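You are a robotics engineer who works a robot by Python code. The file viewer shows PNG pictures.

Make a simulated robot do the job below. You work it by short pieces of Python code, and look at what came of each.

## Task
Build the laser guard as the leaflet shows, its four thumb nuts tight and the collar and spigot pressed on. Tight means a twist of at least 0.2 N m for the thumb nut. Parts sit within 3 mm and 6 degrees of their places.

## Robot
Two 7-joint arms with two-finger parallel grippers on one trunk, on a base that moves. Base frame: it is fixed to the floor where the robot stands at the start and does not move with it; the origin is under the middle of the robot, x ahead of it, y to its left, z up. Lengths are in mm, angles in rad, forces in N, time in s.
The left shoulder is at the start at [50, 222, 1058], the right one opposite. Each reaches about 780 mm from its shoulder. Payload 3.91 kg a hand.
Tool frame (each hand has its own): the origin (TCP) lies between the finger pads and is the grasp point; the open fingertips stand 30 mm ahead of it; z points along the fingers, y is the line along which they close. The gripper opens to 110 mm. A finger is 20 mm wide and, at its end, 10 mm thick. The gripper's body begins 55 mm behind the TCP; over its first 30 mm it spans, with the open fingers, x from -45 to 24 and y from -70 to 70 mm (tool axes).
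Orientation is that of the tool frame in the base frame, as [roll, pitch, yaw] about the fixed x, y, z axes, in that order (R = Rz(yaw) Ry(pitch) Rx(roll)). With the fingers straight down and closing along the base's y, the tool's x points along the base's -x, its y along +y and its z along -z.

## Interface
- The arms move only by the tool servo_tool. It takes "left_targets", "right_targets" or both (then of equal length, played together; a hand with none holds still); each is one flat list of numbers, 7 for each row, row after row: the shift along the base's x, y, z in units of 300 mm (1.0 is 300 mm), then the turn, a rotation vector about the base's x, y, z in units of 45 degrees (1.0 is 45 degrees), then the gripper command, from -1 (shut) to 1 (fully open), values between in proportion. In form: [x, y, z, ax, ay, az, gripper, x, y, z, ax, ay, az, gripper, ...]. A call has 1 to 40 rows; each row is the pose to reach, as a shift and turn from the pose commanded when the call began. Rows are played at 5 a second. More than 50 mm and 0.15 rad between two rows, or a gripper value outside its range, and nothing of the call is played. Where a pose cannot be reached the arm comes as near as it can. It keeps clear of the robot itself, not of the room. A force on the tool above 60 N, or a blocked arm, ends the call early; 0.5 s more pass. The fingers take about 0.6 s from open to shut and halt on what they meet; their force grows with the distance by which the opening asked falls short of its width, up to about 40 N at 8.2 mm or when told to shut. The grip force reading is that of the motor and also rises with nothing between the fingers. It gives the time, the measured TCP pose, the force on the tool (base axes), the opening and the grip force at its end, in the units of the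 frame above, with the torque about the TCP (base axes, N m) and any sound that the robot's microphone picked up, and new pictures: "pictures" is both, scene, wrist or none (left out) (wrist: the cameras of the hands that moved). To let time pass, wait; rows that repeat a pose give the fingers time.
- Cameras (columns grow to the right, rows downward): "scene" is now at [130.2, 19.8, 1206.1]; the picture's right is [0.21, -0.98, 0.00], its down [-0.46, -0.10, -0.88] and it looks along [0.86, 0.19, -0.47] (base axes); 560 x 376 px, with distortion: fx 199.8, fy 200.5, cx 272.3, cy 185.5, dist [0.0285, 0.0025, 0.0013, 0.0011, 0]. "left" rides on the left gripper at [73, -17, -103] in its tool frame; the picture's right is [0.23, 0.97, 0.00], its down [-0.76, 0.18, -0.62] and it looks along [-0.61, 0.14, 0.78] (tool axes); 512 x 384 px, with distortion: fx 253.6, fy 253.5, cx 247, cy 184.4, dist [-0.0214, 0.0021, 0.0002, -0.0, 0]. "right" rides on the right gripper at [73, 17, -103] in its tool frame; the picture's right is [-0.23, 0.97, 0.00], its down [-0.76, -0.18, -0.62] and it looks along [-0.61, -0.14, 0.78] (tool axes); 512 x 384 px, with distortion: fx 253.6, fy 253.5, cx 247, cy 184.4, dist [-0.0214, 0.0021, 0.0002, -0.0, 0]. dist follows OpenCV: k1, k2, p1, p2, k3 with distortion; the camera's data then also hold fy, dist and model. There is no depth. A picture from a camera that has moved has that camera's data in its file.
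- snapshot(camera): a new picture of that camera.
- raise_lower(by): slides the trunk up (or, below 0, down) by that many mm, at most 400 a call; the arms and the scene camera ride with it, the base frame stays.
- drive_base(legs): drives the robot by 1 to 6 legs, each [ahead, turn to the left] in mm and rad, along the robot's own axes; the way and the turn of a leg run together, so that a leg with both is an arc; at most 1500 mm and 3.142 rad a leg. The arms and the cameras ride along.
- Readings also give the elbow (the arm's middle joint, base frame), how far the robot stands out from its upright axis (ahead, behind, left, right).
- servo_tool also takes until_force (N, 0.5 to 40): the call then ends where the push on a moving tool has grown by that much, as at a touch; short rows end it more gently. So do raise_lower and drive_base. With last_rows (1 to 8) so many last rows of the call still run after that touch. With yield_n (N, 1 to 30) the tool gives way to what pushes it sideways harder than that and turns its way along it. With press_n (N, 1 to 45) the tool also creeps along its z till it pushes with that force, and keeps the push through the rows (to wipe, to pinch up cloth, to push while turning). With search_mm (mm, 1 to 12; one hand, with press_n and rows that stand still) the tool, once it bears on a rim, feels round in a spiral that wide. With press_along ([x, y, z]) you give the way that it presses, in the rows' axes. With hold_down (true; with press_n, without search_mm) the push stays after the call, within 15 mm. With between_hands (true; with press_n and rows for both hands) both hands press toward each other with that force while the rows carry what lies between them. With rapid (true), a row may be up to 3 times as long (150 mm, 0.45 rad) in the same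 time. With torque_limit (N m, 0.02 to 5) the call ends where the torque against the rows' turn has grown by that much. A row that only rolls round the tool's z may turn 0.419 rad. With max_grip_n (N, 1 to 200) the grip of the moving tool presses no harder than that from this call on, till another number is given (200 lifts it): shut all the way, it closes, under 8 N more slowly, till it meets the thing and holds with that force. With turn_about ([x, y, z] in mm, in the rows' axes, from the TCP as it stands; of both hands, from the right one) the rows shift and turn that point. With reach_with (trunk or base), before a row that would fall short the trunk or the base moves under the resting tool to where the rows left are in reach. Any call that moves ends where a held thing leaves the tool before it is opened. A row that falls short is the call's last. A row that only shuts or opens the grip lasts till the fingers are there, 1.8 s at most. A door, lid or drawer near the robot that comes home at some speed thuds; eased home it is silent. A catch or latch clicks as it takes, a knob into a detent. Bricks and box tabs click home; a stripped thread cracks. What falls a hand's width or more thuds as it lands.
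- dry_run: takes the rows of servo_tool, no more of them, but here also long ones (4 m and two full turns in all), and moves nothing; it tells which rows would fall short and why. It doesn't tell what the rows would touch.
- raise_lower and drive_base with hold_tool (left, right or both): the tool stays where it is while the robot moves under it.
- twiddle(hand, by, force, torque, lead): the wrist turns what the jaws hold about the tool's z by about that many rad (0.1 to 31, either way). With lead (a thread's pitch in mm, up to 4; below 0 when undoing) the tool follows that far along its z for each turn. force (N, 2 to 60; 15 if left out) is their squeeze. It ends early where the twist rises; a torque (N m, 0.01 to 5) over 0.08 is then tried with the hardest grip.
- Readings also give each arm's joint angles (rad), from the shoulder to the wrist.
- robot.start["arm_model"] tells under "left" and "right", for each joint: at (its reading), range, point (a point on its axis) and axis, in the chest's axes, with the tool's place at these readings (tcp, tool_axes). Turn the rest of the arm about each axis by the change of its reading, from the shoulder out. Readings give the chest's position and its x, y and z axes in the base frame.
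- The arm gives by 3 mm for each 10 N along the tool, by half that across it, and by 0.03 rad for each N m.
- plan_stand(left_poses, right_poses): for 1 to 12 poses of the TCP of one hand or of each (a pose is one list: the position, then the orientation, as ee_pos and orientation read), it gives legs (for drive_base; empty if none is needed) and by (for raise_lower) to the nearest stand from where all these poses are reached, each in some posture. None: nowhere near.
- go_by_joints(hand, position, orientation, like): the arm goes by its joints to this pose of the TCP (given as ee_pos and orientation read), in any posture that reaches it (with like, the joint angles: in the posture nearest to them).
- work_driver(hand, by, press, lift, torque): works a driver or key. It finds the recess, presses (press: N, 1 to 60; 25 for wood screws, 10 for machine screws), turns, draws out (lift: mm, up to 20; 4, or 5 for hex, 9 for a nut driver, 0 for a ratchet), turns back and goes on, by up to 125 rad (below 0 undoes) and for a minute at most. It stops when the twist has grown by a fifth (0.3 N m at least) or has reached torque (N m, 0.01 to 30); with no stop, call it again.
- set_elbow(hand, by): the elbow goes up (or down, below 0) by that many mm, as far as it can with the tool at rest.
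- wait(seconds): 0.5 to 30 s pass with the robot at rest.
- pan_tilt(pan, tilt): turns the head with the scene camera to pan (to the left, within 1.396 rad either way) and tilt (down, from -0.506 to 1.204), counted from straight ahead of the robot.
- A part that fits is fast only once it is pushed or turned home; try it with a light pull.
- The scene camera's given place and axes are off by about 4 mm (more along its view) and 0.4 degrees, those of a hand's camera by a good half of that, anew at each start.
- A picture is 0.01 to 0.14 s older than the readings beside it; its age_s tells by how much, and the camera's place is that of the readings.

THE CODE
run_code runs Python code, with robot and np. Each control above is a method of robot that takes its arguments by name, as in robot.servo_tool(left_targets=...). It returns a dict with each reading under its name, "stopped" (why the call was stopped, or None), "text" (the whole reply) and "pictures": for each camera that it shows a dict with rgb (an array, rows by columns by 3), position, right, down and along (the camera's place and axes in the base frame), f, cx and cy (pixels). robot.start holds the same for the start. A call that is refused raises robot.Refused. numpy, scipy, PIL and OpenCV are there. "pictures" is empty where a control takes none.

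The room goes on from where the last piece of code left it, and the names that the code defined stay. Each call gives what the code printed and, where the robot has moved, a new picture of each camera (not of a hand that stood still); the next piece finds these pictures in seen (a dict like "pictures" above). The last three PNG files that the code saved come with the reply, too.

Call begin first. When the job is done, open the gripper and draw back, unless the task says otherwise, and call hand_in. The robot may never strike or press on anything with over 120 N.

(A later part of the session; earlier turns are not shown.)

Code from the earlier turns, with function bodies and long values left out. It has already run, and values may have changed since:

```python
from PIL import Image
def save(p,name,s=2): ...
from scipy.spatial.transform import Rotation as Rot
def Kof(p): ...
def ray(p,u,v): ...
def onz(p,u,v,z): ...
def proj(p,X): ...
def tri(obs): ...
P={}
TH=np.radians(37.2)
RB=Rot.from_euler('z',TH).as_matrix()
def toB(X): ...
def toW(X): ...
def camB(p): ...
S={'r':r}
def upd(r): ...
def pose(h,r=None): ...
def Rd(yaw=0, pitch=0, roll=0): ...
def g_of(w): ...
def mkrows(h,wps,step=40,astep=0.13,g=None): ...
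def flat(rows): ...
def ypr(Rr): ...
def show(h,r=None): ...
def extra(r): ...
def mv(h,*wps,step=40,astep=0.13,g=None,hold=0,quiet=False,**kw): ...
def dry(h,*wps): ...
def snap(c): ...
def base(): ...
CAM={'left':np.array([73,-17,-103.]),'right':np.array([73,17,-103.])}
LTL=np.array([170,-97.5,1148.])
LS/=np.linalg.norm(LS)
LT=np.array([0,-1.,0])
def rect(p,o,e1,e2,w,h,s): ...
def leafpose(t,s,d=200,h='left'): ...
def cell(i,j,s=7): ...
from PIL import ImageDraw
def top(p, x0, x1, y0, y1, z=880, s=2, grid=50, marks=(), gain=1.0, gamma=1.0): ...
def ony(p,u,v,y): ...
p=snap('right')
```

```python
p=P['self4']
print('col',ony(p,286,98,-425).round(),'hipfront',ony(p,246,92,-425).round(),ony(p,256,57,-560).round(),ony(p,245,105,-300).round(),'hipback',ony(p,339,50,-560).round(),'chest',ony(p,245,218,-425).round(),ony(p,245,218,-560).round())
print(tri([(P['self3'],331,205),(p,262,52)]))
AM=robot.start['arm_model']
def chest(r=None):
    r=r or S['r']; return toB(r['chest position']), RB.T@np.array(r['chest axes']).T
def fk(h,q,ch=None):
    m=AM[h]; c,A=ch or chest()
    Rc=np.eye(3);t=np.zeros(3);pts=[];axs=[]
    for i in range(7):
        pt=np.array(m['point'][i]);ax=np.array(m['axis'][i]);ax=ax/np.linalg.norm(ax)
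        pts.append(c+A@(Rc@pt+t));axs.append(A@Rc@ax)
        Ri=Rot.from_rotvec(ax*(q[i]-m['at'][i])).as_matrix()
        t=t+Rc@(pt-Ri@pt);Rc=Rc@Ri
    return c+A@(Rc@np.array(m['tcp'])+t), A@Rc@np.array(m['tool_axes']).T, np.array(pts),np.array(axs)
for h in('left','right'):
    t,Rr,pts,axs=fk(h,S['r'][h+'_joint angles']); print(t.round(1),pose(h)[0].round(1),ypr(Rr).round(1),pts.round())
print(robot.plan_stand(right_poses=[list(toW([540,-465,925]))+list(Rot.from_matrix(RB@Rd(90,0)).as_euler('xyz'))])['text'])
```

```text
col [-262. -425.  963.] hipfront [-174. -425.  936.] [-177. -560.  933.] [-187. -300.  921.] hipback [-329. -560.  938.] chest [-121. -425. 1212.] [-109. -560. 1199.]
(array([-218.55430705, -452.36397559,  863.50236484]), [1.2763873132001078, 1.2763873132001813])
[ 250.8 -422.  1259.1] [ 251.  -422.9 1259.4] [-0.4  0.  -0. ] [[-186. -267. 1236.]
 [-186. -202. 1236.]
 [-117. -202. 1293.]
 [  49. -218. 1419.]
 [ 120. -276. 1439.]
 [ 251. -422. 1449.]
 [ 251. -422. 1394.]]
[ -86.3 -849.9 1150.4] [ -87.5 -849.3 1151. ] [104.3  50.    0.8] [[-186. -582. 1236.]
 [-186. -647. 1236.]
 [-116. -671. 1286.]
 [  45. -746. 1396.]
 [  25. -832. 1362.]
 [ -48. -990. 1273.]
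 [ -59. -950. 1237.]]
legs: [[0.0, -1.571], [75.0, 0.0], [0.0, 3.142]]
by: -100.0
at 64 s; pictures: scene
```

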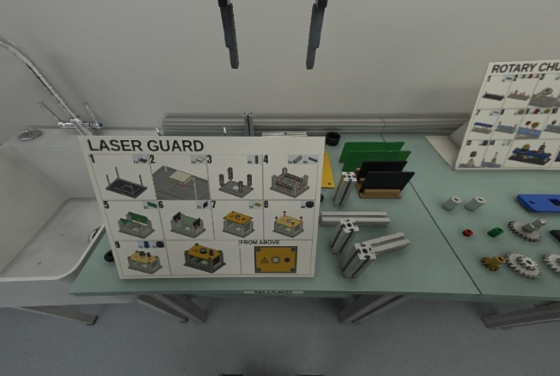

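```python
mv('right',([-20,-870,1220],Rd(50,15)),([30,-880,1260],Rd(0,0)))
t0=S['r']['clock']
upd(robot.drive_base(legs=[[0,np.radians(-40)]]));base();print(S['r']['stopped'],extra(S['r']),S['r']['clock']-t0)
t0=S['r']['clock']
upd(robot.drive_base(legs=[[55,0]]));base();print(S['r']['stopped'],extra(S['r']),S['r']['clock']-t0)
upd(robot.pan_tilt(pan=0.9,tilt=0.9));show('left');show('right')
print(fk('left',S['r']['left_joint angles'])[2].round())
```

```text
right p [  30.7 -880.3 1260. ] ypr [ 0.2 -0.   0.1] F [-0.3  0.7  0.9] T [ 0.04 -0.    0.01] op 110.0 gf 0.1 elb [  78. -609. 1368.] q [ 2.   -0.19  1.22  1.85  1.02  1.83  1.33] stop None
    right joints allow a turn about the tool's z of: [1.745, -5.061]
base [-234.7 -423.6    0. ] -40.29 chest z 1235.8 [-478.0, 4.0] [535.0, 293.0, 293.0, 525.0]
None  2.299999999999997
base [-193.6 -460.7    0. ] -40.41 chest z 1236.7 [-478.0, 4.0] [536.0, 293.0, 293.0, 526.0]
None  1.2999999999999972
left p [ 180.7 -772.3 1258.9] ypr [-40.6  -0.    0. ] F [-0.1  0.8  0.2] T [-0.01 -0.03 -0.04] op 110.1 gf 0.1 elb [ 158. -485. 1419.] q [ 2.26  0.01 -2.05  1.    2.38 -1.62  0.83] stop None
right p [-284.9 -981.2 1259.2] ypr [-39.9   0.1   0.1] F [ 0.9 -0.2 -0.4] T [0.02 0.02 0.03] op 110.0 gf 0.1 elb [ -72. -805. 1365.] q [ 2.   -0.19  1.22  1.86  1.03  1.83  1.33] stop None
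[[ -54. -372. 1237.]
 [ -13. -323. 1237.]
 [  40. -367. 1294.]
 [ 157. -487. 1420.]
 [ 174. -577. 1439.]
 [ 180. -773. 1449.]
 [ 180. -773. 1394.]]
at 73 s; pictures: scene, right, left
```

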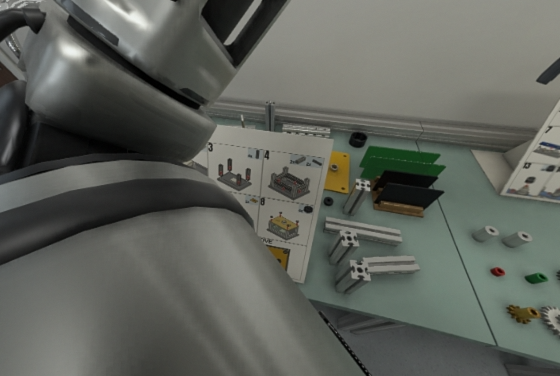

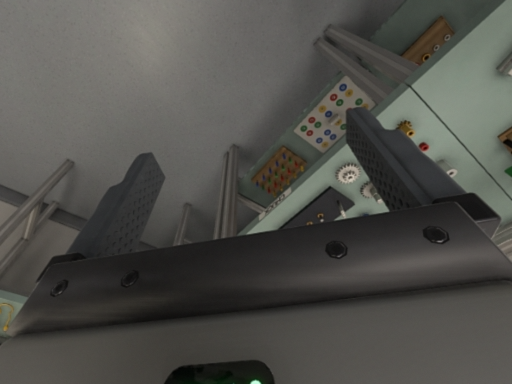

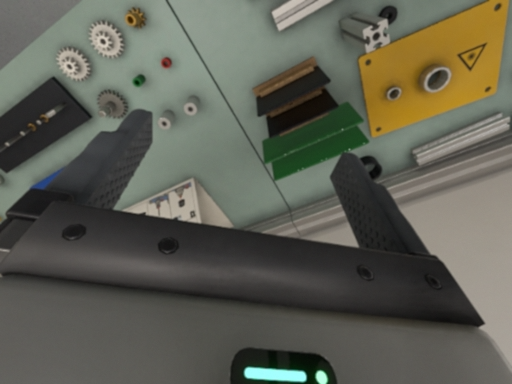

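```python
# leaflet as a point cloud
ss,tt=np.meshgrid(np.linspace(0,300,31),np.linspace(0,420,43))
LEAF=(LTL+ss[...,None]*LS+tt[...,None]*LT).reshape(-1,3)
def segd(a,b,Q):
    d=b-a;t=np.clip((Q-a)@d/(d@d),0,1);return np.linalg.norm(Q-a-t[:,None]*d,axis=1).min()
def clear(h='left',q=None):
    q=S['r'][h+'_joint angles'] if q is None else q
    t,Rr,pts,axs=fk(h,q)
    cam=t+Rr@CAM[h]
    return dict(up=round(segd(pts[1],pts[3],LEAF)),fore=round(segd(pts[3],pts[5],LEAF)),hand=round(segd(pts[5],t,LEAF)),cam=round(segd(cam,cam+1,LEAF)))
SH=[]
def shot(h='left'):
    r=robot.snapshot(camera=h); p=camB(r['pictures'][h])
    if h+'_ee_pos' in r: upd(r)
    p['tp'],p['tR']=pose(h); p['hand']=h; p['nom']={k:p[k] for k in('position','right','down','along')}
    SH.append(p); p['id']=len(SH)-1
    return p
mv('left',([300,-620,1200],Rd(-20,0)));print(clear())
cal=[]
for yaw,z,pit in [(0,1110,0),(45,1110,0),(90,1110,0),(-45,1110,0),(-90,1110,0),(-135,1110,0),(-180,1110,0)]:
    c=np.array([382,-503,z])-35*np.array([np.cos(np.radians(yaw)),np.sin(np.radians(yaw)),0])
    if yaw==-45: mv('left',([350,-503,z],Rd(20,0)),quiet=True)
    mv('left',(c,Rd(yaw,pit)),hold=2);print(clear())
    cal.append(shot())
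p=cal[0]; print(p['tR'].T@(p['position']-p['tp']), p['tR'].T@p['along'],p['tR'].T@p['right'])
Image.fromarray(np.vstack([np.hstack([c['rgb'] for c in cal[:3]]),np.hstack([c['rgb'] for c in cal[3:6]])])).save('a.png')
```

```text
left p [ 300.1 -620.8 1199.5] ypr [-20.1  -0.1  -0.1] F [-0.5  0.8  0.2] T [ 0.02 -0.03  0.01] op 110.1 gf 0.1 elb [ 236. -339. 1400.] q [ 2.29  0.58 -2.15  1.49  2.16 -1.51  1.06] stop None
    left joints allow a turn about the tool's z of: [4.189, -2.094]
{'up': 173, 'fore': 258, 'hand': 173, 'cam': 189}
left p [ 342.8 -502.2 1110.3] ypr [ 0.2 -0.2  0.3] F [ 0.3  0.6 -0.6] T [ 0.01 -0.01  0.01] op 110.1 gf 0.0 elb [ 258. -228. 1321.] q [ 2.16  1.03 -2.13  1.76  1.85 -1.48  1.34] stop None
    left joints allow a turn about the tool's z of: [4.363, -1.745]
{'up': 139, 'fore': 194, 'hand': 173, 'cam': 120}
left p [ 360.4 -527.4 1110.4] ypr [45.2  0.3  0. ] F [ 1.4 -0.2 -0.1] T [ 0.03 -0.03  0.  ] op 110.1 gf 0.1 elb [ 263. -259. 1331.] q [ 2.13  0.92 -2.15  1.63  1.89 -1.44  2.08] stop None
    left joints allow a turn about the tool's z of: [5.061, -1.047]
{'up': 143, 'fore': 205, 'hand': 190, 'cam': 180}
left p [ 380.6 -539.4 1109.2] ypr [90.2 -0.1  0. ] F [ 0.7  0.2 -0.5] T [ 0.   -0.01 -0.01] op 110.1 gf 0.1 elb [ 267. -274. 1327.] q [ 2.09  0.87 -2.13  1.52  1.91 -1.45  2.8 ] stop None
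    left joints allow a turn about the tool's z of: [5.76, -0.175]
{'up': 139, 'fore': 203, 'hand': 211, 'cam': 254}
left p [ 356.  -476.6 1108.8] ypr [-45.    0.1   0. ] F [-0.2  0.5  0.5] T [ 0.01 -0.03  0.03] op 110.1 gf 0.1 elb [ 255. -205. 1299.] q [ 2.08  1.13 -2.02  1.75  1.78 -1.56  0.49] stop None
    left joints allow a turn about the tool's z of: [3.491, -2.443]
{'up': 128, 'fore': 173, 'hand': 187, 'cam': 140}
left p [ 384.2 -467.6 1111.1] ypr [-89.8  -0.1   0.3] F [-0.  -0.7  0.2] T [0.04 0.01 0.  ] op 110.1 gf 0.1 elb [ 256. -210. 1289.] q [ 2.04  1.13 -1.98  1.66  1.76 -1.58 -0.38] stop None
    left joints allow a turn about the tool's z of: [2.618, -3.316]
{'up': 125, 'fore': 170, 'hand': 214, 'cam': 206}
left p [ 407.8 -479.8 1109.6] ypr [-135.    -0.2   -0.3] F [-0.1  0.1  0.6] T [ 0.01  0.01 -0.01] op 110.1 gf 0.0 elb [ 263. -230. 1296.] q [ 2.01  1.06 -1.98  1.52  1.78 -1.57 -1.24] stop None
    left joints allow a turn about the tool's z of: [1.745, -4.189]
{'up': 125, 'fore': 176, 'hand': 238, 'cam': 284}
left p [ 415.9 -501.7 1111. ] ypr [-1.797e+02  1.000e-01  0.000e+00] F [-0.3 -0.8  1.1] T [0.02 0.03 0.01] op 110.1 gf 0.0 elb [ 269. -253. 1295.] q [ 1.94  0.98 -1.91  1.42  1.78 -1.57 -2.03] stop None
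    left joints allow a turn about the tool's z of: [0.873, -5.061]
{'up': 125, 'fore': 180, 'hand': 246, 'cam': 326}
[  72.73257146  -19.69379522 -102.07378449] [-0.60884452  0.1412888   0.7805341 ] [0.22872657 0.97353997 0.00215731]
at 90 s; pictures: scene, left, a.png
```

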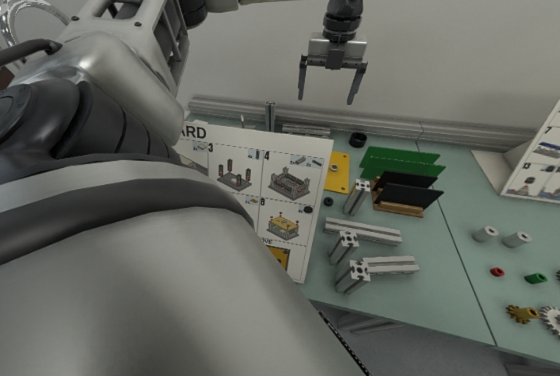

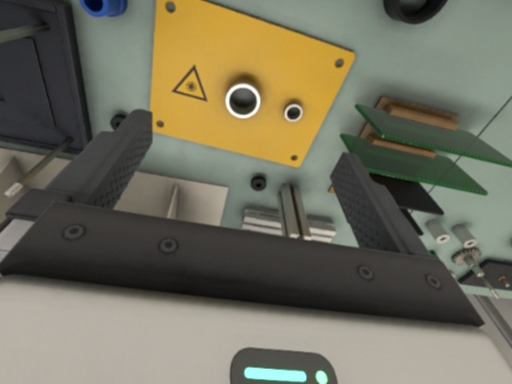

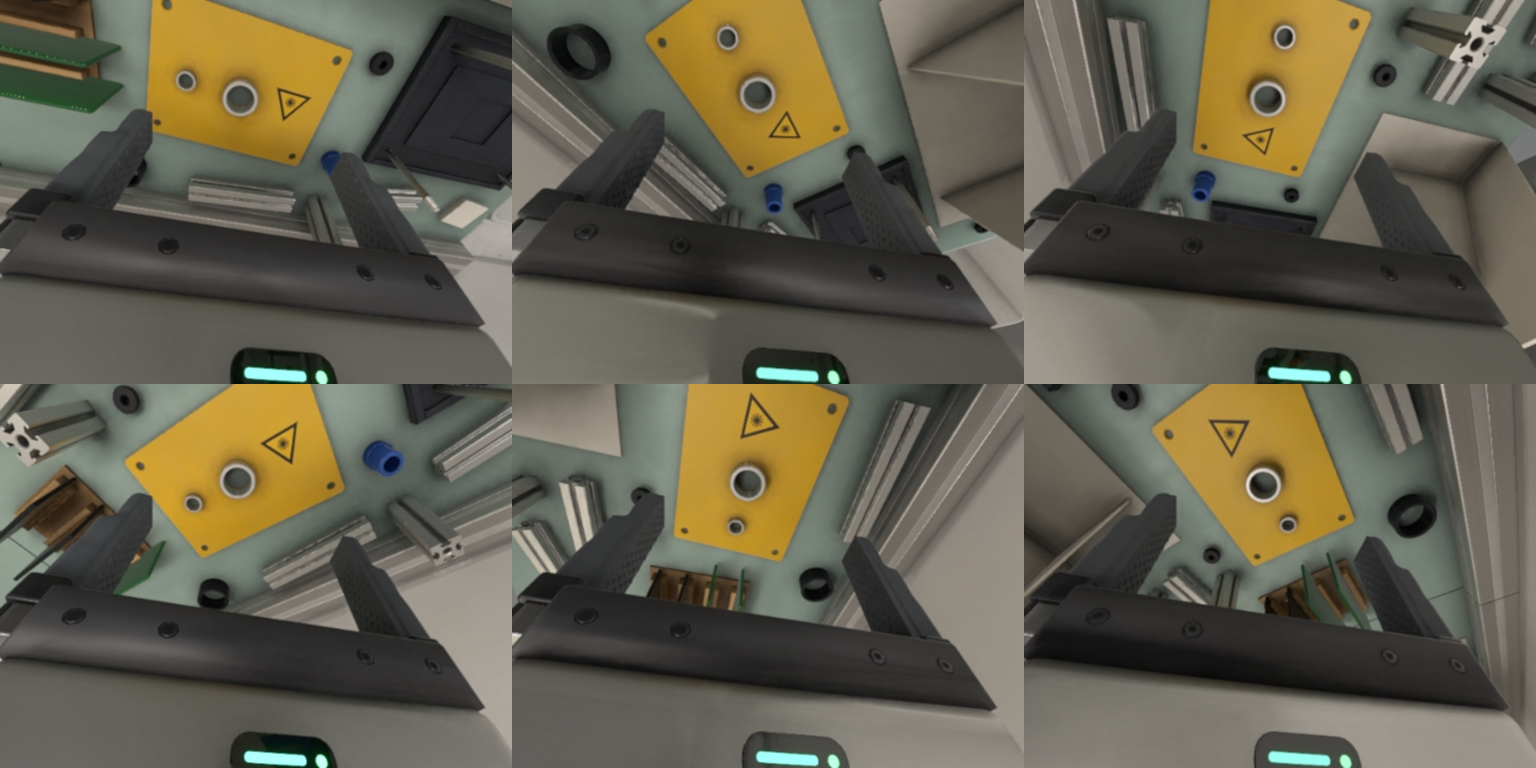

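```python
for p in cal: print((p['tR'].T@(p['position']-p['tp'])).round(2), (p['tR'].T@p['along']).round(4),(p['tR'].T@p['right']).round(4),p['age_s'])
r=robot.snapshot(camera='left');print(r.keys());print(r['text'])
for i in range(3):
    r=upd(robot.wait(seconds=0.5)); print(r['left_ee_pos'],r['left_orientation'],r['chest position'],r['robot x, y, heading'])
    p=shot(); print((p['tR'].T@(p['position']-p['tp'])).round(2), (p['tR'].T@p['along']).round(4),(p['tR'].T@p['right']).round(4),p['age_s'])
```

```text
[  72.73  -19.69 -102.07] [-0.6088  0.1413  0.7805] [0.2287 0.9735 0.0022] 0.043
[  75.97  -18.08 -100.49] [-0.6073  0.1411  0.7818] [ 2.259e-01  9.742e-01 -5.000e-04] 0.047
[  72.85  -17.91 -101.57] [-0.6081  0.1385  0.7818] [0.2252 0.9743 0.0025] 0.051
[  69.67  -16.74 -101.78] [-0.6052  0.1424  0.7833] [ 0.2276  0.9738 -0.0012] 0.028
[  72.3   -17.73 -100.66] [-0.6062  0.143   0.7823] [2.298e-01 9.732e-01 2.000e-04] 0.032
[  72.24  -16.96 -102.11] [-0.6081  0.1414  0.7812] [2.268e-01 9.740e-01 2.000e-04] 0.036
[  72.68  -15.2  -101.55] [-0.6086  0.1408  0.7808] [0.2271 0.9739 0.0014] 0.04
dict_keys(['stopped', 'text', 'taken', 'pictures'])
taken
[1208.0, -208.8, 1111.0] [3.141, 0.002, 0.656] [696.8, -544.3, 1237.7] [698.1, -544.4, -0.056]
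[  72.67  -15.27 -101.55] [-0.6083  0.1411  0.7811] [0.2273 0.9738 0.001 ] 0.051
[1208.0, -208.7, 1111.1] [3.141, 0.002, 0.656] [696.8, -544.3, 1237.7] [698.1, -544.4, -0.056]
[  72.6   -15.33 -101.55] [-0.6081  0.1415  0.7811] [2.278e-01 9.736e-01 8.000e-04] 0.029
[1208.0, -208.7, 1111.0] [3.141, 0.002, 0.656] [696.8, -544.3, 1237.7] [698.1, -544.4, -0.056]
[  72.59  -15.33 -101.65] [-0.6081  0.1417  0.7811] [2.279e-01 9.736e-01 8.000e-04] 0.04
at 91 s; pictures: scene
```

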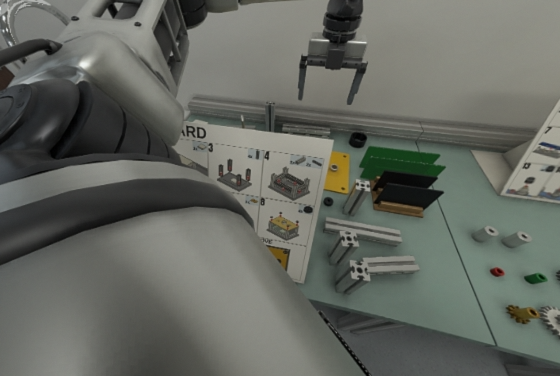

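```python
for c,Rr in [([430,-503,1030],Rd(-180,0)),([440,-560,1030],Rd(-180,-0)),([420,-480,1060],Rd(-130,20)),([400,-430,1060],Rd(-90,25)),([380,-470,1020],Rd(-90,0)),([330,-470,1080],Rd(-45,25)),([390,-500,1180],Rd(-45,-15)),([360,-500,1030],Rd(0,0)),([350,-440,1040],Rd(0,0)),([380,-560,1060],Rd(40,0,15)),([380,-560,1060],Rd(70,20,0))]:
    mv('left',(c,Rr),hold=2,quiet=True);print(np.round(pose('left')[0]-c,1),clear())
    cal.append(shot())
Image.fromarray(np.vstack([np.hstack([c['rgb'][:240] for c in cal[i:i+3]]) for i in (6,9,12,15)])).save('a.png')
```

```text
[-1.2 -1.2 -1.8] {'up': 107, 'fore': 160, 'hand': 259, 'cam': 332}
[0.1 0.4 0.8] {'up': 105, 'fore': 163, 'hand': 272, 'cam': 343}
[0.7 0.8 0.3] {'up': 104, 'fore': 148, 'hand': 264, 'cam': 304}
[ 2.7  0.3 -1.3] {'up': 92, 'fore': 103, 'hand': 230, 'cam': 215}
[-0.9 -1.3 -0.7] {'up': 108, 'fore': 151, 'hand': 209, 'cam': 193}
[-0.4  1.5  3.1] {'up': 98, 'fore': 109, 'hand': 131, 'cam': 70}
[-1.1 -1.3 -2.4] {'up': 138, 'fore': 203, 'hand': 222, 'cam': 231}
[ 0.4 -0.4  1.5] {'up': 114, 'fore': 163, 'hand': 191, 'cam': 119}
[ 0.6  0.6 -1.5] {'up': 108, 'fore': 138, 'hand': 180, 'cam': 107}
[-1.5 -0.1  1.5] {'up': 119, 'fore': 179, 'hand': 227, 'cam': 219}
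[ 1.3  0.7 -0.3] {'up': 133, 'fore': 193, 'hand': 213, 'cam': 241}
at 109 s; pictures: scene, left, a.png
```

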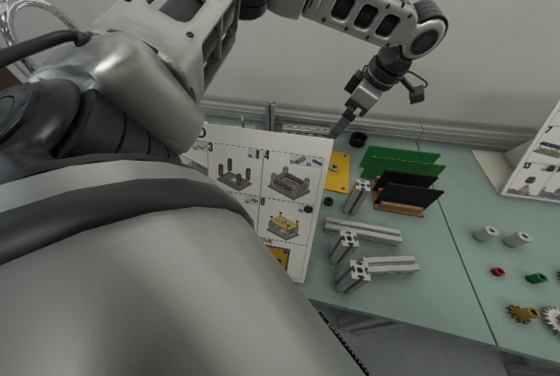

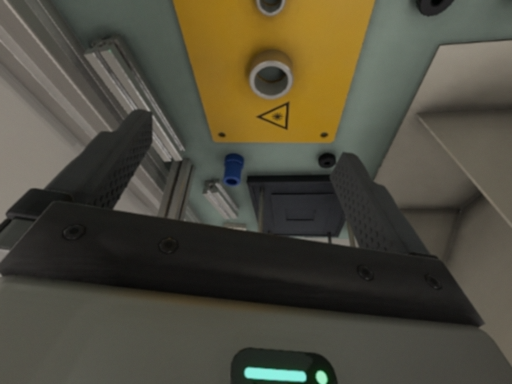

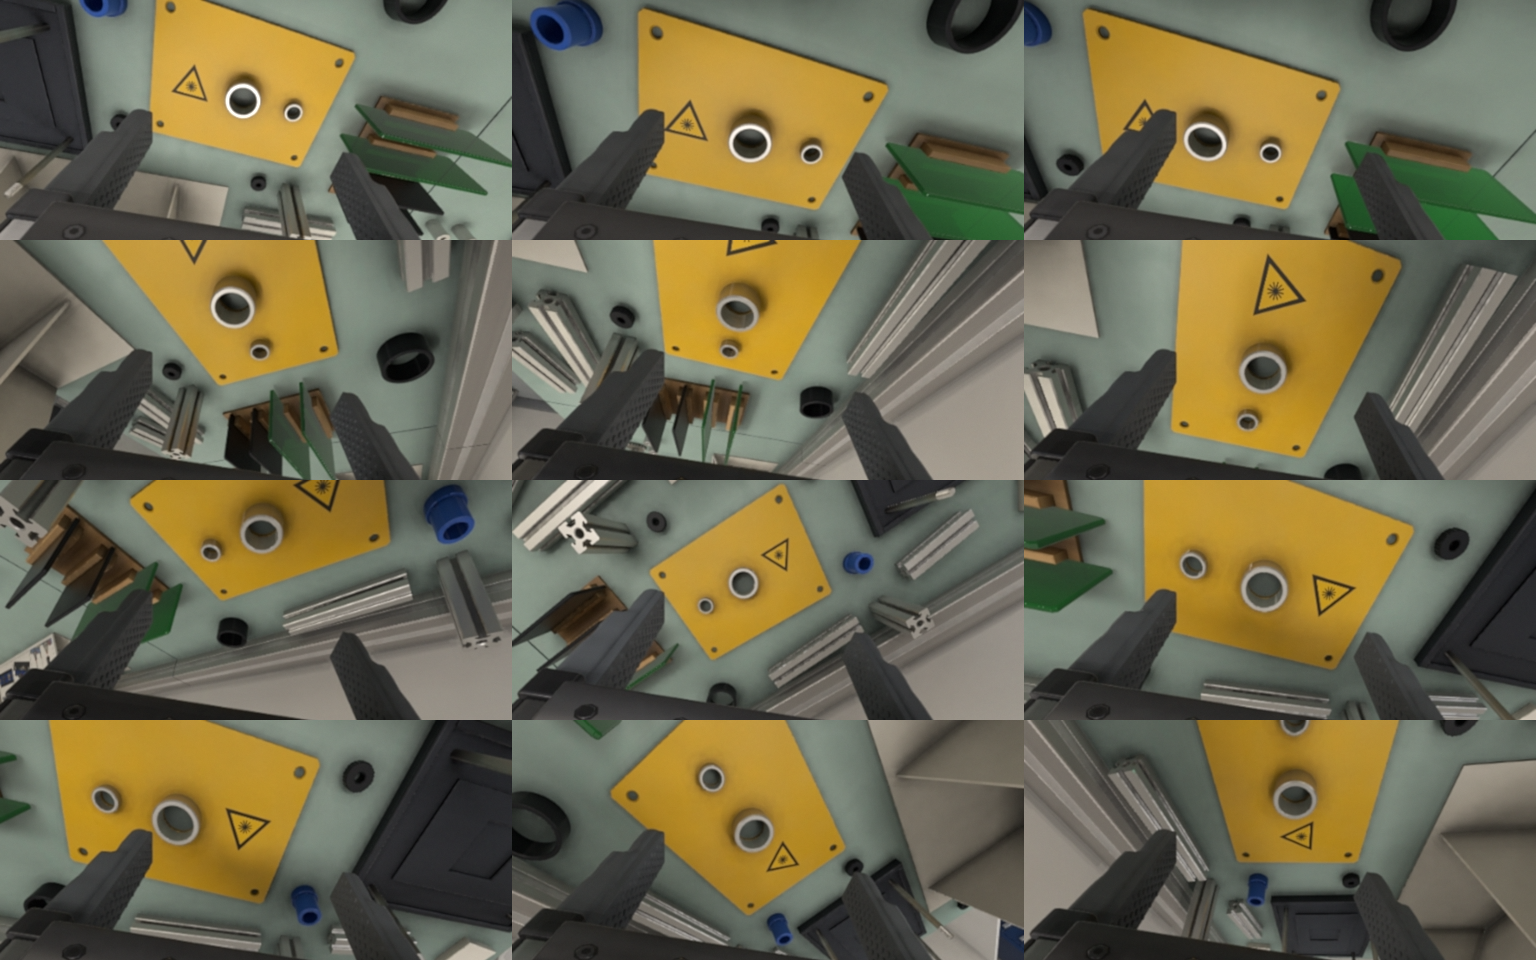

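```python
from scipy.optimize import least_squares
from scipy import ndimage as ndi
F0=np.array([[458,-407,884],[317,-400,884],[308,-601,884],[449,-608,884],[379,-438,884]],float)
def findblob(p,X,half=16,s=4,rad=7.5):
    uv=proj(p,X)[0]
    if not(8<uv[0]<504 and 6<uv[1]<215): return None
    X=np.array(X,float)
    for it in range(2):
        im=rect(p,X+[half,half,0],[0,-1,0],[-1,0,0],2*half,2*half,s).astype(float)
        Rr=im[...,0]; yy,xx=np.mgrid[:Rr.shape[0],:Rr.shape[1]]
        if it==0:
            dog=ndi.gaussian_filter(Rr,2.5*s)-ndi.grey_closing(ndi.gaussian_filter(Rr,2.5*s),size=(14*s,14*s))
            dog[np.hypot(yy-half*s,xx-half*s)>7*s]=0
            j,i=np.unravel_index(dog.argmin(),dog.shape)
        else:
            rr=np.hypot(yy+.5-half*s,xx+.5-half*s)/s
            ring=(rr>rad)&(rr<rad+1.5)
            if (im[ring][:,0]-im[ring][:,2]).min()<45: return None
            w=np.clip(np.median(Rr[ring])*0.9-Rr,0,None)*(rr<rad); w=np.minimum(w,w.max()*0.6)
            if w.max()<10: return None
            j=(w*yy).sum()/w.sum(); i=(w*xx).sum()/w.sum()
        X=X+[half-(j+.5)/s,half-(i+.5)/s,0]
    return proj(p,X)[0]
obs=[]
for i,p in enumerate(cal):
    for k in range(5):
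        uv=findblob(p,F0[k],rad=8 if k<4 else 9.5)
        if uv is not None: obs.append((i,k,uv))
print(len(obs),[sum(o[1]==k for o in obs) for k in range(5)])
def Rn(p): 
    M=np.array([p['nom']['right'],p['nom']['down'],p['nom']['along']]).T; U,_,Vt=np.linalg.svd(M); return U@Vt
# nominal mount
MR=Rot.from_matrix([p['tR'].T@Rn(p) for p in cal]).mean().as_matrix(); Mt=np.mean([p['tR'].T@(p['nom']['position']-p['tp']) for p in cal],0)
print(Mt,MR.round(4), np.std([p['tR'].T@(p['nom']['position']-p['tp']) for p in cal],0))
def withpose(p,c,Rc):
    q=dict(p);q['position']=c;q['right'],q['down'],q['along']=Rc.T;return q
def model(p,x,mode):
    dR=Rot.from_rotvec(x[3:6]).as_matrix()
    if mode=='cam': c,Rc=p['nom']['position'],Rn(p)
    else: c,Rc=p['tp']+p['tR']@Mt,p['tR']@MR
    return withpose(p,c+Rc@x[:3],Rc@dR)
for mode in('cam','tool'):
    def res(x):
        F=x[6:].reshape(-1,3); ms=[model(p,x,mode) for p in cal]
        return np.concatenate([proj(ms[i],F[k])[0]-uv for i,k,uv in obs])
    so=least_squares(res,np.r_[np.zeros(6),F0.ravel()],loss='soft_l1',f_scale=0.5,x_scale=np.r_[1,1,1,.003,.003,.003,np.ones(15)])
    e=res(so.x).reshape(-1,2); print(mode,'rms',np.sqrt((e**2).mean()),so.x[:3].round(2),np.degrees(so.x[3:6]).round(3)); print(so.x[6:].reshape(-1,3).round(2))
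    print([e[[o[0]==i for o in obs]].mean(0).round(1).tolist() for i in range(len(cal))])
```

```text
64 [14, 10, 12, 14, 14]
[  73.02425869  -17.87710194 -101.45167864] [[ 2.270e-01 -7.616e-01 -6.070e-01]
 [ 9.739e-01  1.777e-01  1.412e-01]
 [ 3.000e-04 -6.232e-01  7.820e-01]] [1.2897401  1.13920523 0.5956295 ]
cam rms 0.6556885099118398 [ 0.48 -1.78  0.33] [ 0.04  -0.26   0.281]
[[ 453.37 -408.93  883.03]
 [ 313.09 -402.2   883.93]
 [ 302.3  -601.24  882.99]
 [ 442.13 -609.24  882.97]
 [ 374.56 -439.08  884.07]]
[[0.2, -0.8], [-0.4, 0.4], [0.9, -0.2], [-0.1, -0.7], [-0.2, -0.0], [-0.2, 0.2], [-0.4, -0.8], [0.4, -0.2], [-0.6, -0.1], [0.7, -0.1], [-0.6, 0.7], [-0.1, 1.7], [-0.5, 0.0], [1.3, 0.5], [0.8, 0.4], [0.4, -1.2], [-0.2, 0.2], [-0.3, 0.3]]
tool rms 0.5023335672124796 [-0.16 -0.38 -1.98] [-0.063 -0.081  0.194]
[[ 452.85 -408.38  886.64]
 [ 313.27 -400.63  886.53]
 [ 302.29 -601.15  885.91]
 [ 442.46 -607.81  886.56]
 [ 374.36 -438.23  887.53]]
[[-0.9, -0.0], [0.1, -1.2], [-0.2, 0.5], [0.9, 1.0], [-0.0, -0.5], [-0.3, 0.5], [0.3, 0.1], [-0.3, -0.3], [0.1, -0.0], [0.7, 0.3], [-0.7, 1.2], [0.2, -0.1], [-0.4, -0.4], [0.3, -0.1], [0.1, 0.2], [-0.0, -0.2], [-0.1, 0.2], [0.5, -0.3]]
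at 109 s; pictures: none, as the robot has not moved
```

```python
def toolfused(p):
    Rc=Rn(p); R2=Rc@MR.T; t2=p['nom']['position']-R2@Mt
    Rf=Rot.from_matrix([p['tR'],R2]).mean().as_matrix()
    return (p['tp']+t2)/2,Rf
def camof(p,x,tp=None,tR=None):
    if tp is None: tp,tR=toolfused(p)
    return withpose(p,tp+tR@(Mt+x[:3]),tR@MR@Rot.from_rotvec(x[3:6]).as_matrix())
def res(x):
    F=x[6:].reshape(-1,3); ms=[camof(p,x) for p in cal]
    return np.concatenate([proj(ms[i],F[k])[0]-uv for i,k,uv in obs]+[x[:3]*0.15])
so=least_squares(res,np.r_[np.zeros(6),F0.ravel()],loss='soft_l1',f_scale=0.5,x_scale=np.r_[1,1,1,.003,.003,.003,np.ones(15)])
e=res(so.x); print('rms',np.sqrt((e**2).mean()),(Mt+so.x[:3]).round(2),np.degrees(so.x[3:6]).round(3)); print(so.x[6:].reshape(-1,3).round(2))
J=so.jac;print('sd',np.sqrt(np.diag(np.linalg.inv(J.T@J)))[:6]*0.6)
XC=so.x[:6].copy(); LIDF=so.x[6:].reshape(-1,3).copy()
# follow test
mv('left',([380,-500,1100],Rd(0,0)),hold=2)
p0,R0_=pose('left'); cmd=p0.copy(); log=[]
for d in [(0,0,0),(-20,0,0),(0,20,0),(0,0,-30),(20,0,0),(0,-20,0),(0,0,30),(-30,0,0),(2,0,0),(2,0,0),(-2,0,0),(0,1,0),(0,1,0)]:
    cmd=cmd+d
    r=upd(robot.servo_tool(left_targets=flat([list(RB@np.array(d)/300)+[0,0,0,1]]*2)))
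    p=shot(); tf,Rf=toolfused(p)
    o=[(k,findblob(p,LIDF[k],rad=8 if k<4 else 9.5)) for k in range(5)]; o=[a for a in o if a[1] is not None]
    f=lambda y: np.concatenate([proj(camof(p,XC,tf+y,Rf),LIDF[k])[0]-uv for k,uv in o])
    y=least_squares(f,np.zeros(3)).x
    print(d,'tool',(p['tp']-cmd).round(1),'cam',(2*tf-p['tp']-cmd).round(1),'vis',(tf+y-cmd).round(1),len(o),'fk',(fk('left',r['left_joint angles'])[0]-cmd).round(1),ypr(p['tR']).round(2))
```

```text
rms 0.39610207103574047 [  74.22  -17.87 -101.75] [ 0.027 -0.2    0.28 ]
[[ 453.23 -408.63  884.93]
 [ 313.36 -401.25  885.48]
 [ 302.16 -601.23  884.5 ]
 [ 442.21 -608.53  885.01]
 [ 374.49 -438.56  885.97]]
sd [0.94310431 0.93853622 0.97772219 0.00242883 0.00330104 0.00324324]
left p [ 379.6 -501.3 1100.8] ypr [ 0.  -0.2  0.1] F [-0.7 -0.4  0.8] T [-0.01 -0.    0.06] op 110.1 gf 0.0 elb [ 263. -238. 1302.] q [ 2.02  1.02 -2.02  1.61  1.8  -1.51  1.23] stop None
    left joints allow a turn about the tool's z of: [4.189, -1.745]
(0, 0, 0) tool [-0.   0.1 -0.2] cam [ 0.3 -0.1  1.2] vis [ 0.3 -0.2 -0.7] 4 fk [ 0.1  0.1 -1. ] [ 0.02 -0.17  0.26]
(-20, 0, 0) tool [ 0.8 -0.3  0.1] cam [ 0.9  0.2 -0.6] vis [ 0.1 -0.1 -1.5] 3 fk [-0.5 -0.4 -1.9] [ 0.02 -0.06  0.26]
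(0, 20, 0) tool [-0.6 -0.6 -1.7] cam [-0.4 -0.4 -1.3] vis [ 0.4 -0.9 -2.9] 3 fk [-0.3 -0.8 -2.5] [ 0.02 -0.06  0.26]
(0, 0, -30) tool [ 1.2  0.3 -1. ] cam [-1.1 -0.4 -0.4] vis [-0.2  0.7 -1.5] 3 fk [ 0.8  0.2 -0.5] [ 0.02 -0.17  0.26]
(20, 0, 0) tool [-0.5 -0.4 -2.9] cam [ 0.3 -0.  -2.3] vis [-0.7  0.5 -2.2] 3 fk [-0.5  0.6 -2.1] [ 0.02 -0.17  0.26]
(0, -20, 0) tool [-1.1  1.7 -2.2] cam [-1.   2.1 -0.9] vis [-1.1  1.5 -2.2] 3 fk [-0.2  1.2 -1.5] [ 0.02 -0.17  0.26]
(0, 0, 30) tool [0.7 0.7 0.1] cam [-0.8  0.1 -0. ] vis [-0.5  0.6 -0.9] 4 fk [0.6 0.7 0.3] [ 0.02 -0.17  0.26]
(-30, 0, 0) tool [-1.7 -0.2 -0.7] cam [-2.1  0.8  0.1] vis [-2.4  0.9 -1.3] 3 fk [-0.9  0.8 -1.7] [ 0.02 -0.06  0.26]
(2, 0, 0) tool [-2.2  0.8 -0.4] cam [-1.4  1.3 -0.1] vis [-1.5  0.8 -1.1] 3 fk [-0.4  1.1 -1.7] [ 0.02 -0.17  0.26]
(2, 0, 0) tool [-1.7  1.9 -0.5] cam [-1.2  1.6 -1. ] vis [-1.2  1.7 -1.6] 3 fk [ 0.4  1.7 -1.8] [ 0.02 -0.17  0.26]
(-2, 0, 0) tool [ 0.   2.  -0.6] cam [-0.5  0.7 -0.3] vis [-0.7  1.2 -1.4] 3 fk [ 0.7  1.4 -2.2] [ 0.02 -0.17  0.26]
(0, 1, 0) tool [-1.1  1.4 -0.4] cam [-0.7  0.8  0.6] vis [-0.8  1.3 -1.8] 3 fk [ 0.4  1.1 -1.8] [ 0.02 -0.17  0.26]
(0, 1, 0) tool [-1.1  0.4 -0.4] cam [-0.7 -0.2  0.7] vis [-0.8  0.4 -1.7] 3 fk [ 0.4  0.1 -1.8] [ 0.02 -0.17  0.26]
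at 120 s; pictures: scene, left
```

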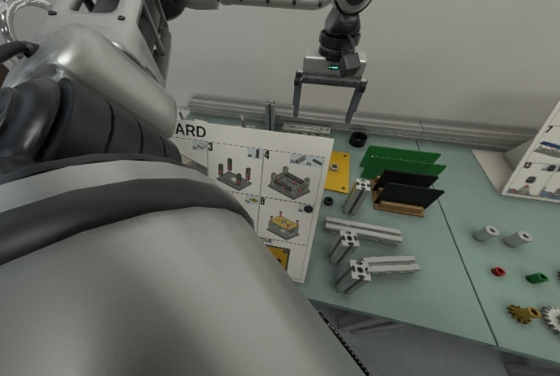

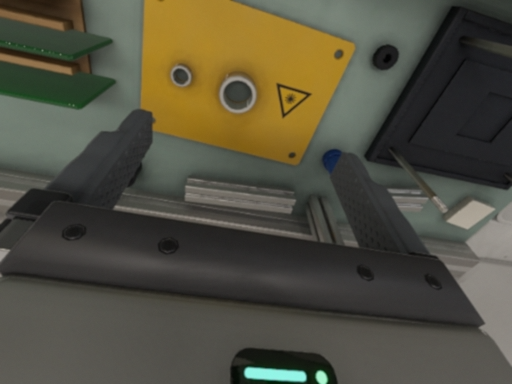

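```python
G=[]
for y in(-430,-182):
    for a in np.linspace(0,1,20): G.append([210+(120-210)*a,y,885+(1060-885)*a])
LEAF=np.vstack([LEAF,G])
HS=[((73,-17,-103),33),((50,-10,-125),25),((0,0,-190),55),((0,0,-150),50),((-10,0,-105),48),((-10,40,-100),38),((-10,-40,-100),38),((-10,45,-70),38),((-10,-45,-70),38),((0,60,-20),18),((0,-60,-20),18),((0,60,15),16),((0,-60,15),16)]
def handclear(p,Rr):
    return min(np.linalg.norm(LEAF-(p+Rr@np.array(c)),axis=1).min()-r_ for c,r_ in HS)
_shot0=shot
def shot(h='left'):
    p=_shot0(h); p['q']=S['r'][h+'_joint angles']
    if h=='left':
        tf,Rf=toolfused(p); q=camof(p,XC,tf,Rf); q['tf'],q['Rf']=tf,Rf; SH[-1]=q; return q
    return p
_mv0=mv
def mv(h,*wps,minc=12,**kw):
    p0,R0_=pose(h); 
    for p,Rr in wps:
        p=p0 if p is None else np.array(p,float); Rr=R0_ if Rr is None else Rr
        rv=Rot.from_matrix(Rr@R0_.T).as_rotvec()
        for t in np.linspace(0,1,12)[1:]:
            c=handclear(p0+(p-p0)*t,Rot.from_rotvec(rv*t).as_matrix()@R0_)
            assert c>minc,('hand near leaflet',c,p0+(p-p0)*t)
        p0,R0_=p,Rr
    r=_mv0(h,*wps,**kw)
    if h=='left':
        c=clear()
        if not kw.get('quiet') or min(c['up'],c['fore'])<85: print('   clr',c,round(handclear(*pose(h))))
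    return r
bp=[]
for c,Rr in [([340,-200,1150],Rd(0,0)),([340,-180,1085],Rd(0,0)),([340,-170,1085],Rd(-90,0)),([400,-180,1085],Rd(-175,0))]:
    mv('left',(c,Rr),hold=2); bp.append(shot())
Image.fromarray(np.vstack([np.hstack([c['rgb'][:260] for c in bp[i:i+2]]) for i in (0,2)])).resize((2048,1040),Image.LANCZOS).save('a.png')
```

```text
left p [ 340.3 -199.3 1149.7] ypr [ 0.1 -0.  -0.2] F [-0.7  0.6  0.5] T [-0.    0.01 -0.02] op 110.1 gf 0.1 elb [ 122.  -57. 1213.] q [ 1.92  1.88 -1.46  1.83  1.58 -2.02  0.65] stop None
    left joints allow a turn about the tool's z of: [3.665, -2.269]
   clr {'up': 90, 'fore': 86, 'hand': 170, 'cam': 143} 110
left p [ 339.1 -180.7 1084.1] ypr [ 0.  -0.1 -0.1] F [-0.9  0.7  0.4] T [-0.01  0.05  0.  ] op 110.1 gf 0.0 elb [  92.  -45. 1220.] q [ 1.74  2.   -1.56  1.86  1.56 -1.75  0.57] stop None
    left joints allow a turn about the tool's z of: [3.491, -2.443]
   clr {'up': 121, 'fore': 90, 'hand': 168, 'cam': 103} 71
left p [ 341.8 -169.1 1085.9] ypr [-90.2   0.3   0. ] F [-0.1 -1.2 -0.3] T [0.02 0.01 0.  ] op 110.1 gf 0.1 elb [  89.  -43. 1228.] q [ 1.61  2.   -1.45  1.83  1.6  -1.73 -1.04] stop None
    left joints allow a turn about the tool's z of: [1.92, -4.014]
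   clr {'up': 127, 'fore': 97, 'hand': 171, 'cam': 160} 89
left p [ 399.5 -180.2 1084.1] ypr [-1.752e+02 -1.000e-01  1.000e-01] F [ 0.1 -0.4  0.1] T [-0.01  0.02 -0.02] op 110.1 gf 0.2 elb [ 136.  -67. 1233.] q [ 1.54  1.81 -1.4   1.59  1.58 -1.71 -2.57] stop None
    left joints allow a turn about the tool's z of: [0.349, -5.585]
   clr {'up': 97, 'fore': 93, 'hand': 229, 'cam': 303} 175
at 129 s; pictures: scene, left
```

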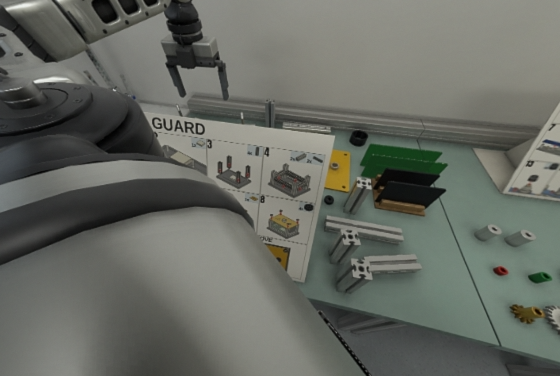

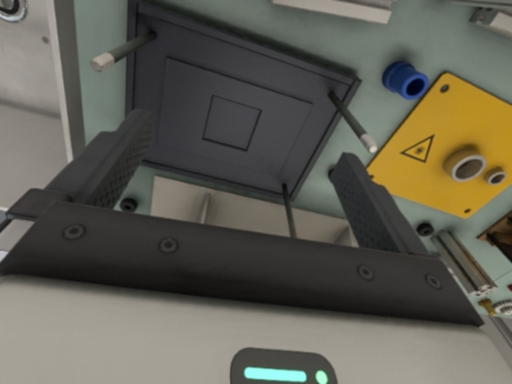

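```python
def onx(p,u,v,x):
    o,d=ray(p,u,v); return o+d*(x-o[0])/d[0]
p=P['self']
print([onx(p,*uv,-520).round() for uv in[(173,212),(288,226),(178,215),(284,232)]], [onx(p,*uv,-480).round() for uv in[(193,160),(288,190)]], onz(p,197,118,150).round())
upd(robot.set_elbow(hand='left',by=150));show('left');print(clear())
Image.fromarray(np.vstack([np.hstack([c['rgb'][:260] for c in bp[i:i+2]]) for i in (0,2)])).resize((1536,780),Image.LANCZOS).save('a.png')
```

```text
[array([-520., -259.,  917.]), array([-520., -598.,  845.]), array([-520., -272.,  923.]), array([-520., -580.,  874.])] [array([-480., -267.,  731.]), array([-480., -593.,  719.])] [-633. -230.  150.]
left p [ 399.5 -180.4 1084.3] ypr [-1.75e+02 -1.00e-01  1.00e-01] F [-0.6 -1.   0.9] T [-0.02 -0.05  0.  ] op 110.1 gf 0.1 elb [ 142. -116. 1382.] q [ 0.22  2.14 -0.75  1.59  2.18 -1.14 -2.75] stop None
{'up': 188, 'fore': 205, 'hand': 230, 'cam': 304}
at 132 s; pictures: scene, a.png
```

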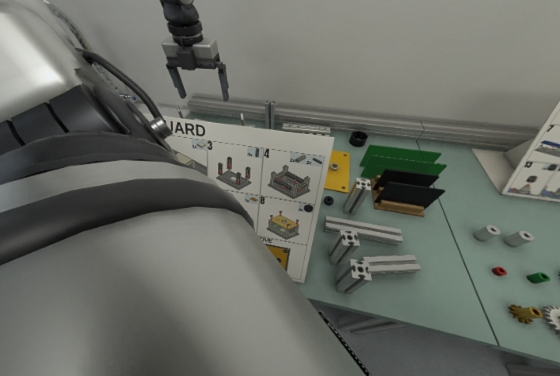

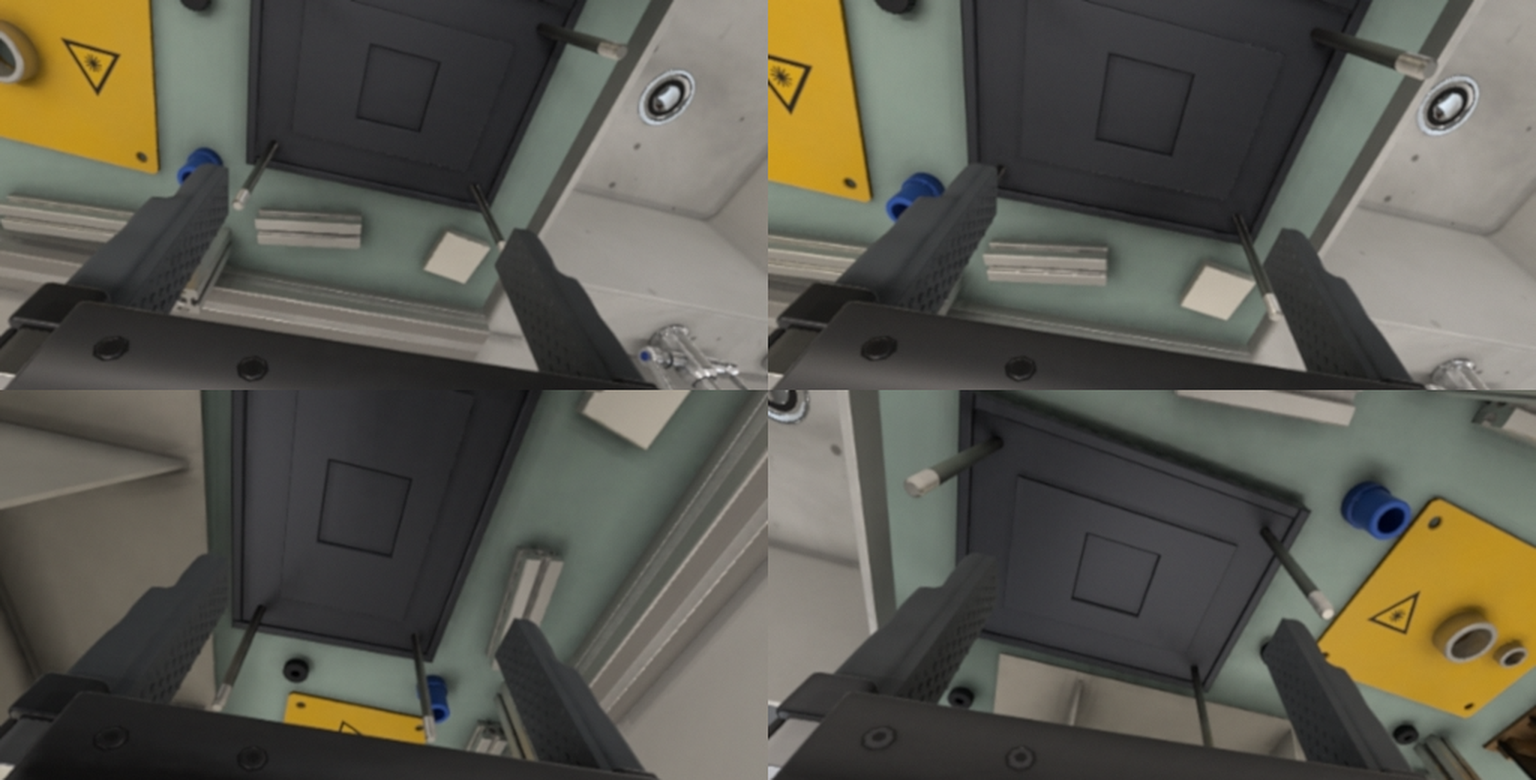

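```python
mv('left',([400,-180,1260],Rd(-100,0)),([330,-120,1270],Rd(-30,0)))
upd(robot.drive_base(legs=[[-38,0]]));base()
x,y,t=S['r']['robot x, y, heading']
upd(robot.drive_base(legs=[[0,(TH-np.pi/2)-t]]));base();print(S['r']['stopped'],extra(S['r']))
show('left');print(clear())
```

```text
left p [ 330.2 -119.8 1269.7] ypr [-29.7   0.2  -0. ] F [-0.8 -0.2 -0.2] T [ 0.02 -0.01  0.02] op 110.1 gf 0.0 elb [  45.  -96. 1413.] q [ 0.58  2.4  -0.7   1.48  2.23 -1.68 -0.38] stop None
    left joints allow a turn about the tool's z of: [2.793, -3.491]
   clr {'up': 199, 'fore': 283, 'hand': 203, 'cam': 242} 153
base [-225.2 -436.7    0. ] -40.18 chest z 1231.8 [-473.0, 9.0] [381.0, 293.0, 670.0, 526.0]
base [-222.2 -434.7    0. ] -90.77 chest z 1232.1 [-473.0, 9.0] [382.0, 293.0, 671.0, 526.0]
None 
left p [ 375.2 -624.6 1269.7] ypr [-80.4  -0.1  -0. ] F [ 0.3  0.4 -0.4] T [ 0.04 -0.03  0.01] op 110.1 gf 0.0 elb [ 211. -393. 1414.] q [ 0.58  2.39 -0.69  1.48  2.23 -1.69 -0.38] stop None
{'up': 176, 'fore': 271, 'hand': 261, 'cam': 288}
at 140 s; pictures: scene, right, left
```

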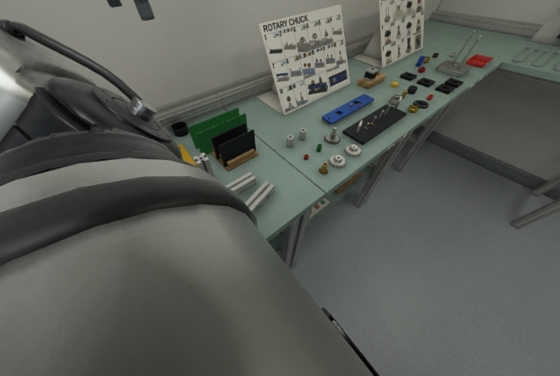

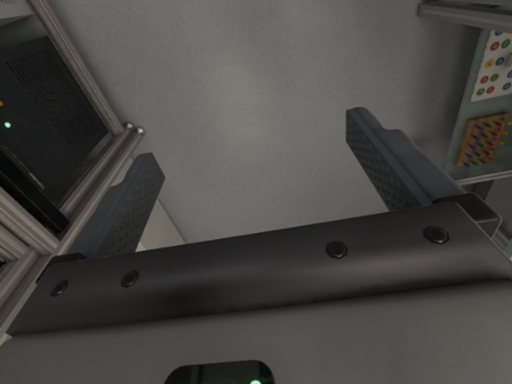

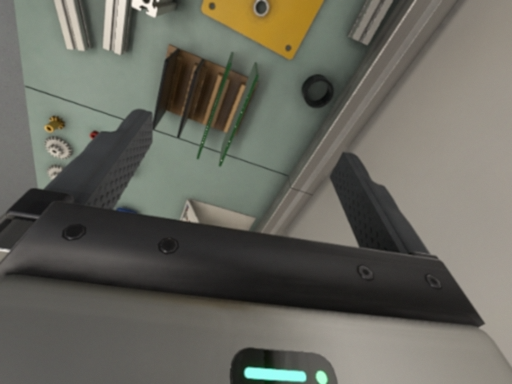

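```python
def slide(Ys,cx=-220):
    x,y,t=S['r']['robot x, y, heading']; c=toB([x,y,0]); hd=t-TH
    d=(c[1]-50)-Ys
    if abs(d)<5: return
    want=-np.pi/2+np.clip((cx-c[0])/d,-0.012,0.012)
    e=want-hd
    legs=([[0,e]] if abs(e)>0.02 else [])+[[d,0]]
    upd(robot.drive_base(legs=legs)); base()
    if S['r']['stopped'] or extra(S['r']): print(S['r']['stopped'],extra(S['r']))
rk=[]
for c,Rr in [([400,-660,1100],Rd(-90,0)),([330,-730,1100],Rd(0,0)),([460,-600,1080],Rd(-20,0))]:
    mv('left',(c,Rr),hold=2); rk.append(shot())
Image.fromarray(np.vstack([c['rgb'][:240] for c in rk])).resize((1024,1440),Image.LANCZOS).save('a.png')
```

```text
left p [ 398.1 -661.9 1099.8] ypr [-89.9  -0.2   0. ] F [-0.2  0.4 -0.2] T [0.01 0.03 0.  ] op 110.1 gf 0.0 elb [ 262. -419. 1352.] q [ 0.64  2.13 -0.99  1.59  2.02 -1.32 -0.44] stop None
    left joints allow a turn about the tool's z of: [2.618, -3.84]
   clr {'up': 149, 'fore': 225, 'hand': 270, 'cam': 229} 197
left p [ 329.3 -730.3 1099.6] ypr [0.2 0.2 0.2] F [ 0.5 -0.7  0.2] T [ 0.01  0.03 -0.04] op 110.1 gf 0.1 elb [ 245. -473. 1394.] q [ 0.22  2.19 -0.66  1.72  2.17 -1.16  1.33] stop None
    left joints allow a turn about the tool's z of: [4.363, -2.094]
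   clr {'up': 165, 'fore': 241, 'hand': 266, 'cam': 252} 201
left p [ 458.9 -600.4 1081.1] ypr [-20.4  -0.1  -0.1] F [-0.6  0.1 -0.7] T [ 0.02 -0.03  0.  ] op 110.1 gf 0.0 elb [ 256. -416. 1364.] q [ 0.59  2.16 -1.2   1.38  2.18 -1.22  0.44] stop None
    left joints allow a turn about the tool's z of: [3.491, -2.793]
   clr {'up': 151, 'fore': 229, 'hand': 301, 'cam': 230} 197
at 146 s; pictures: scene, left, a.png
```

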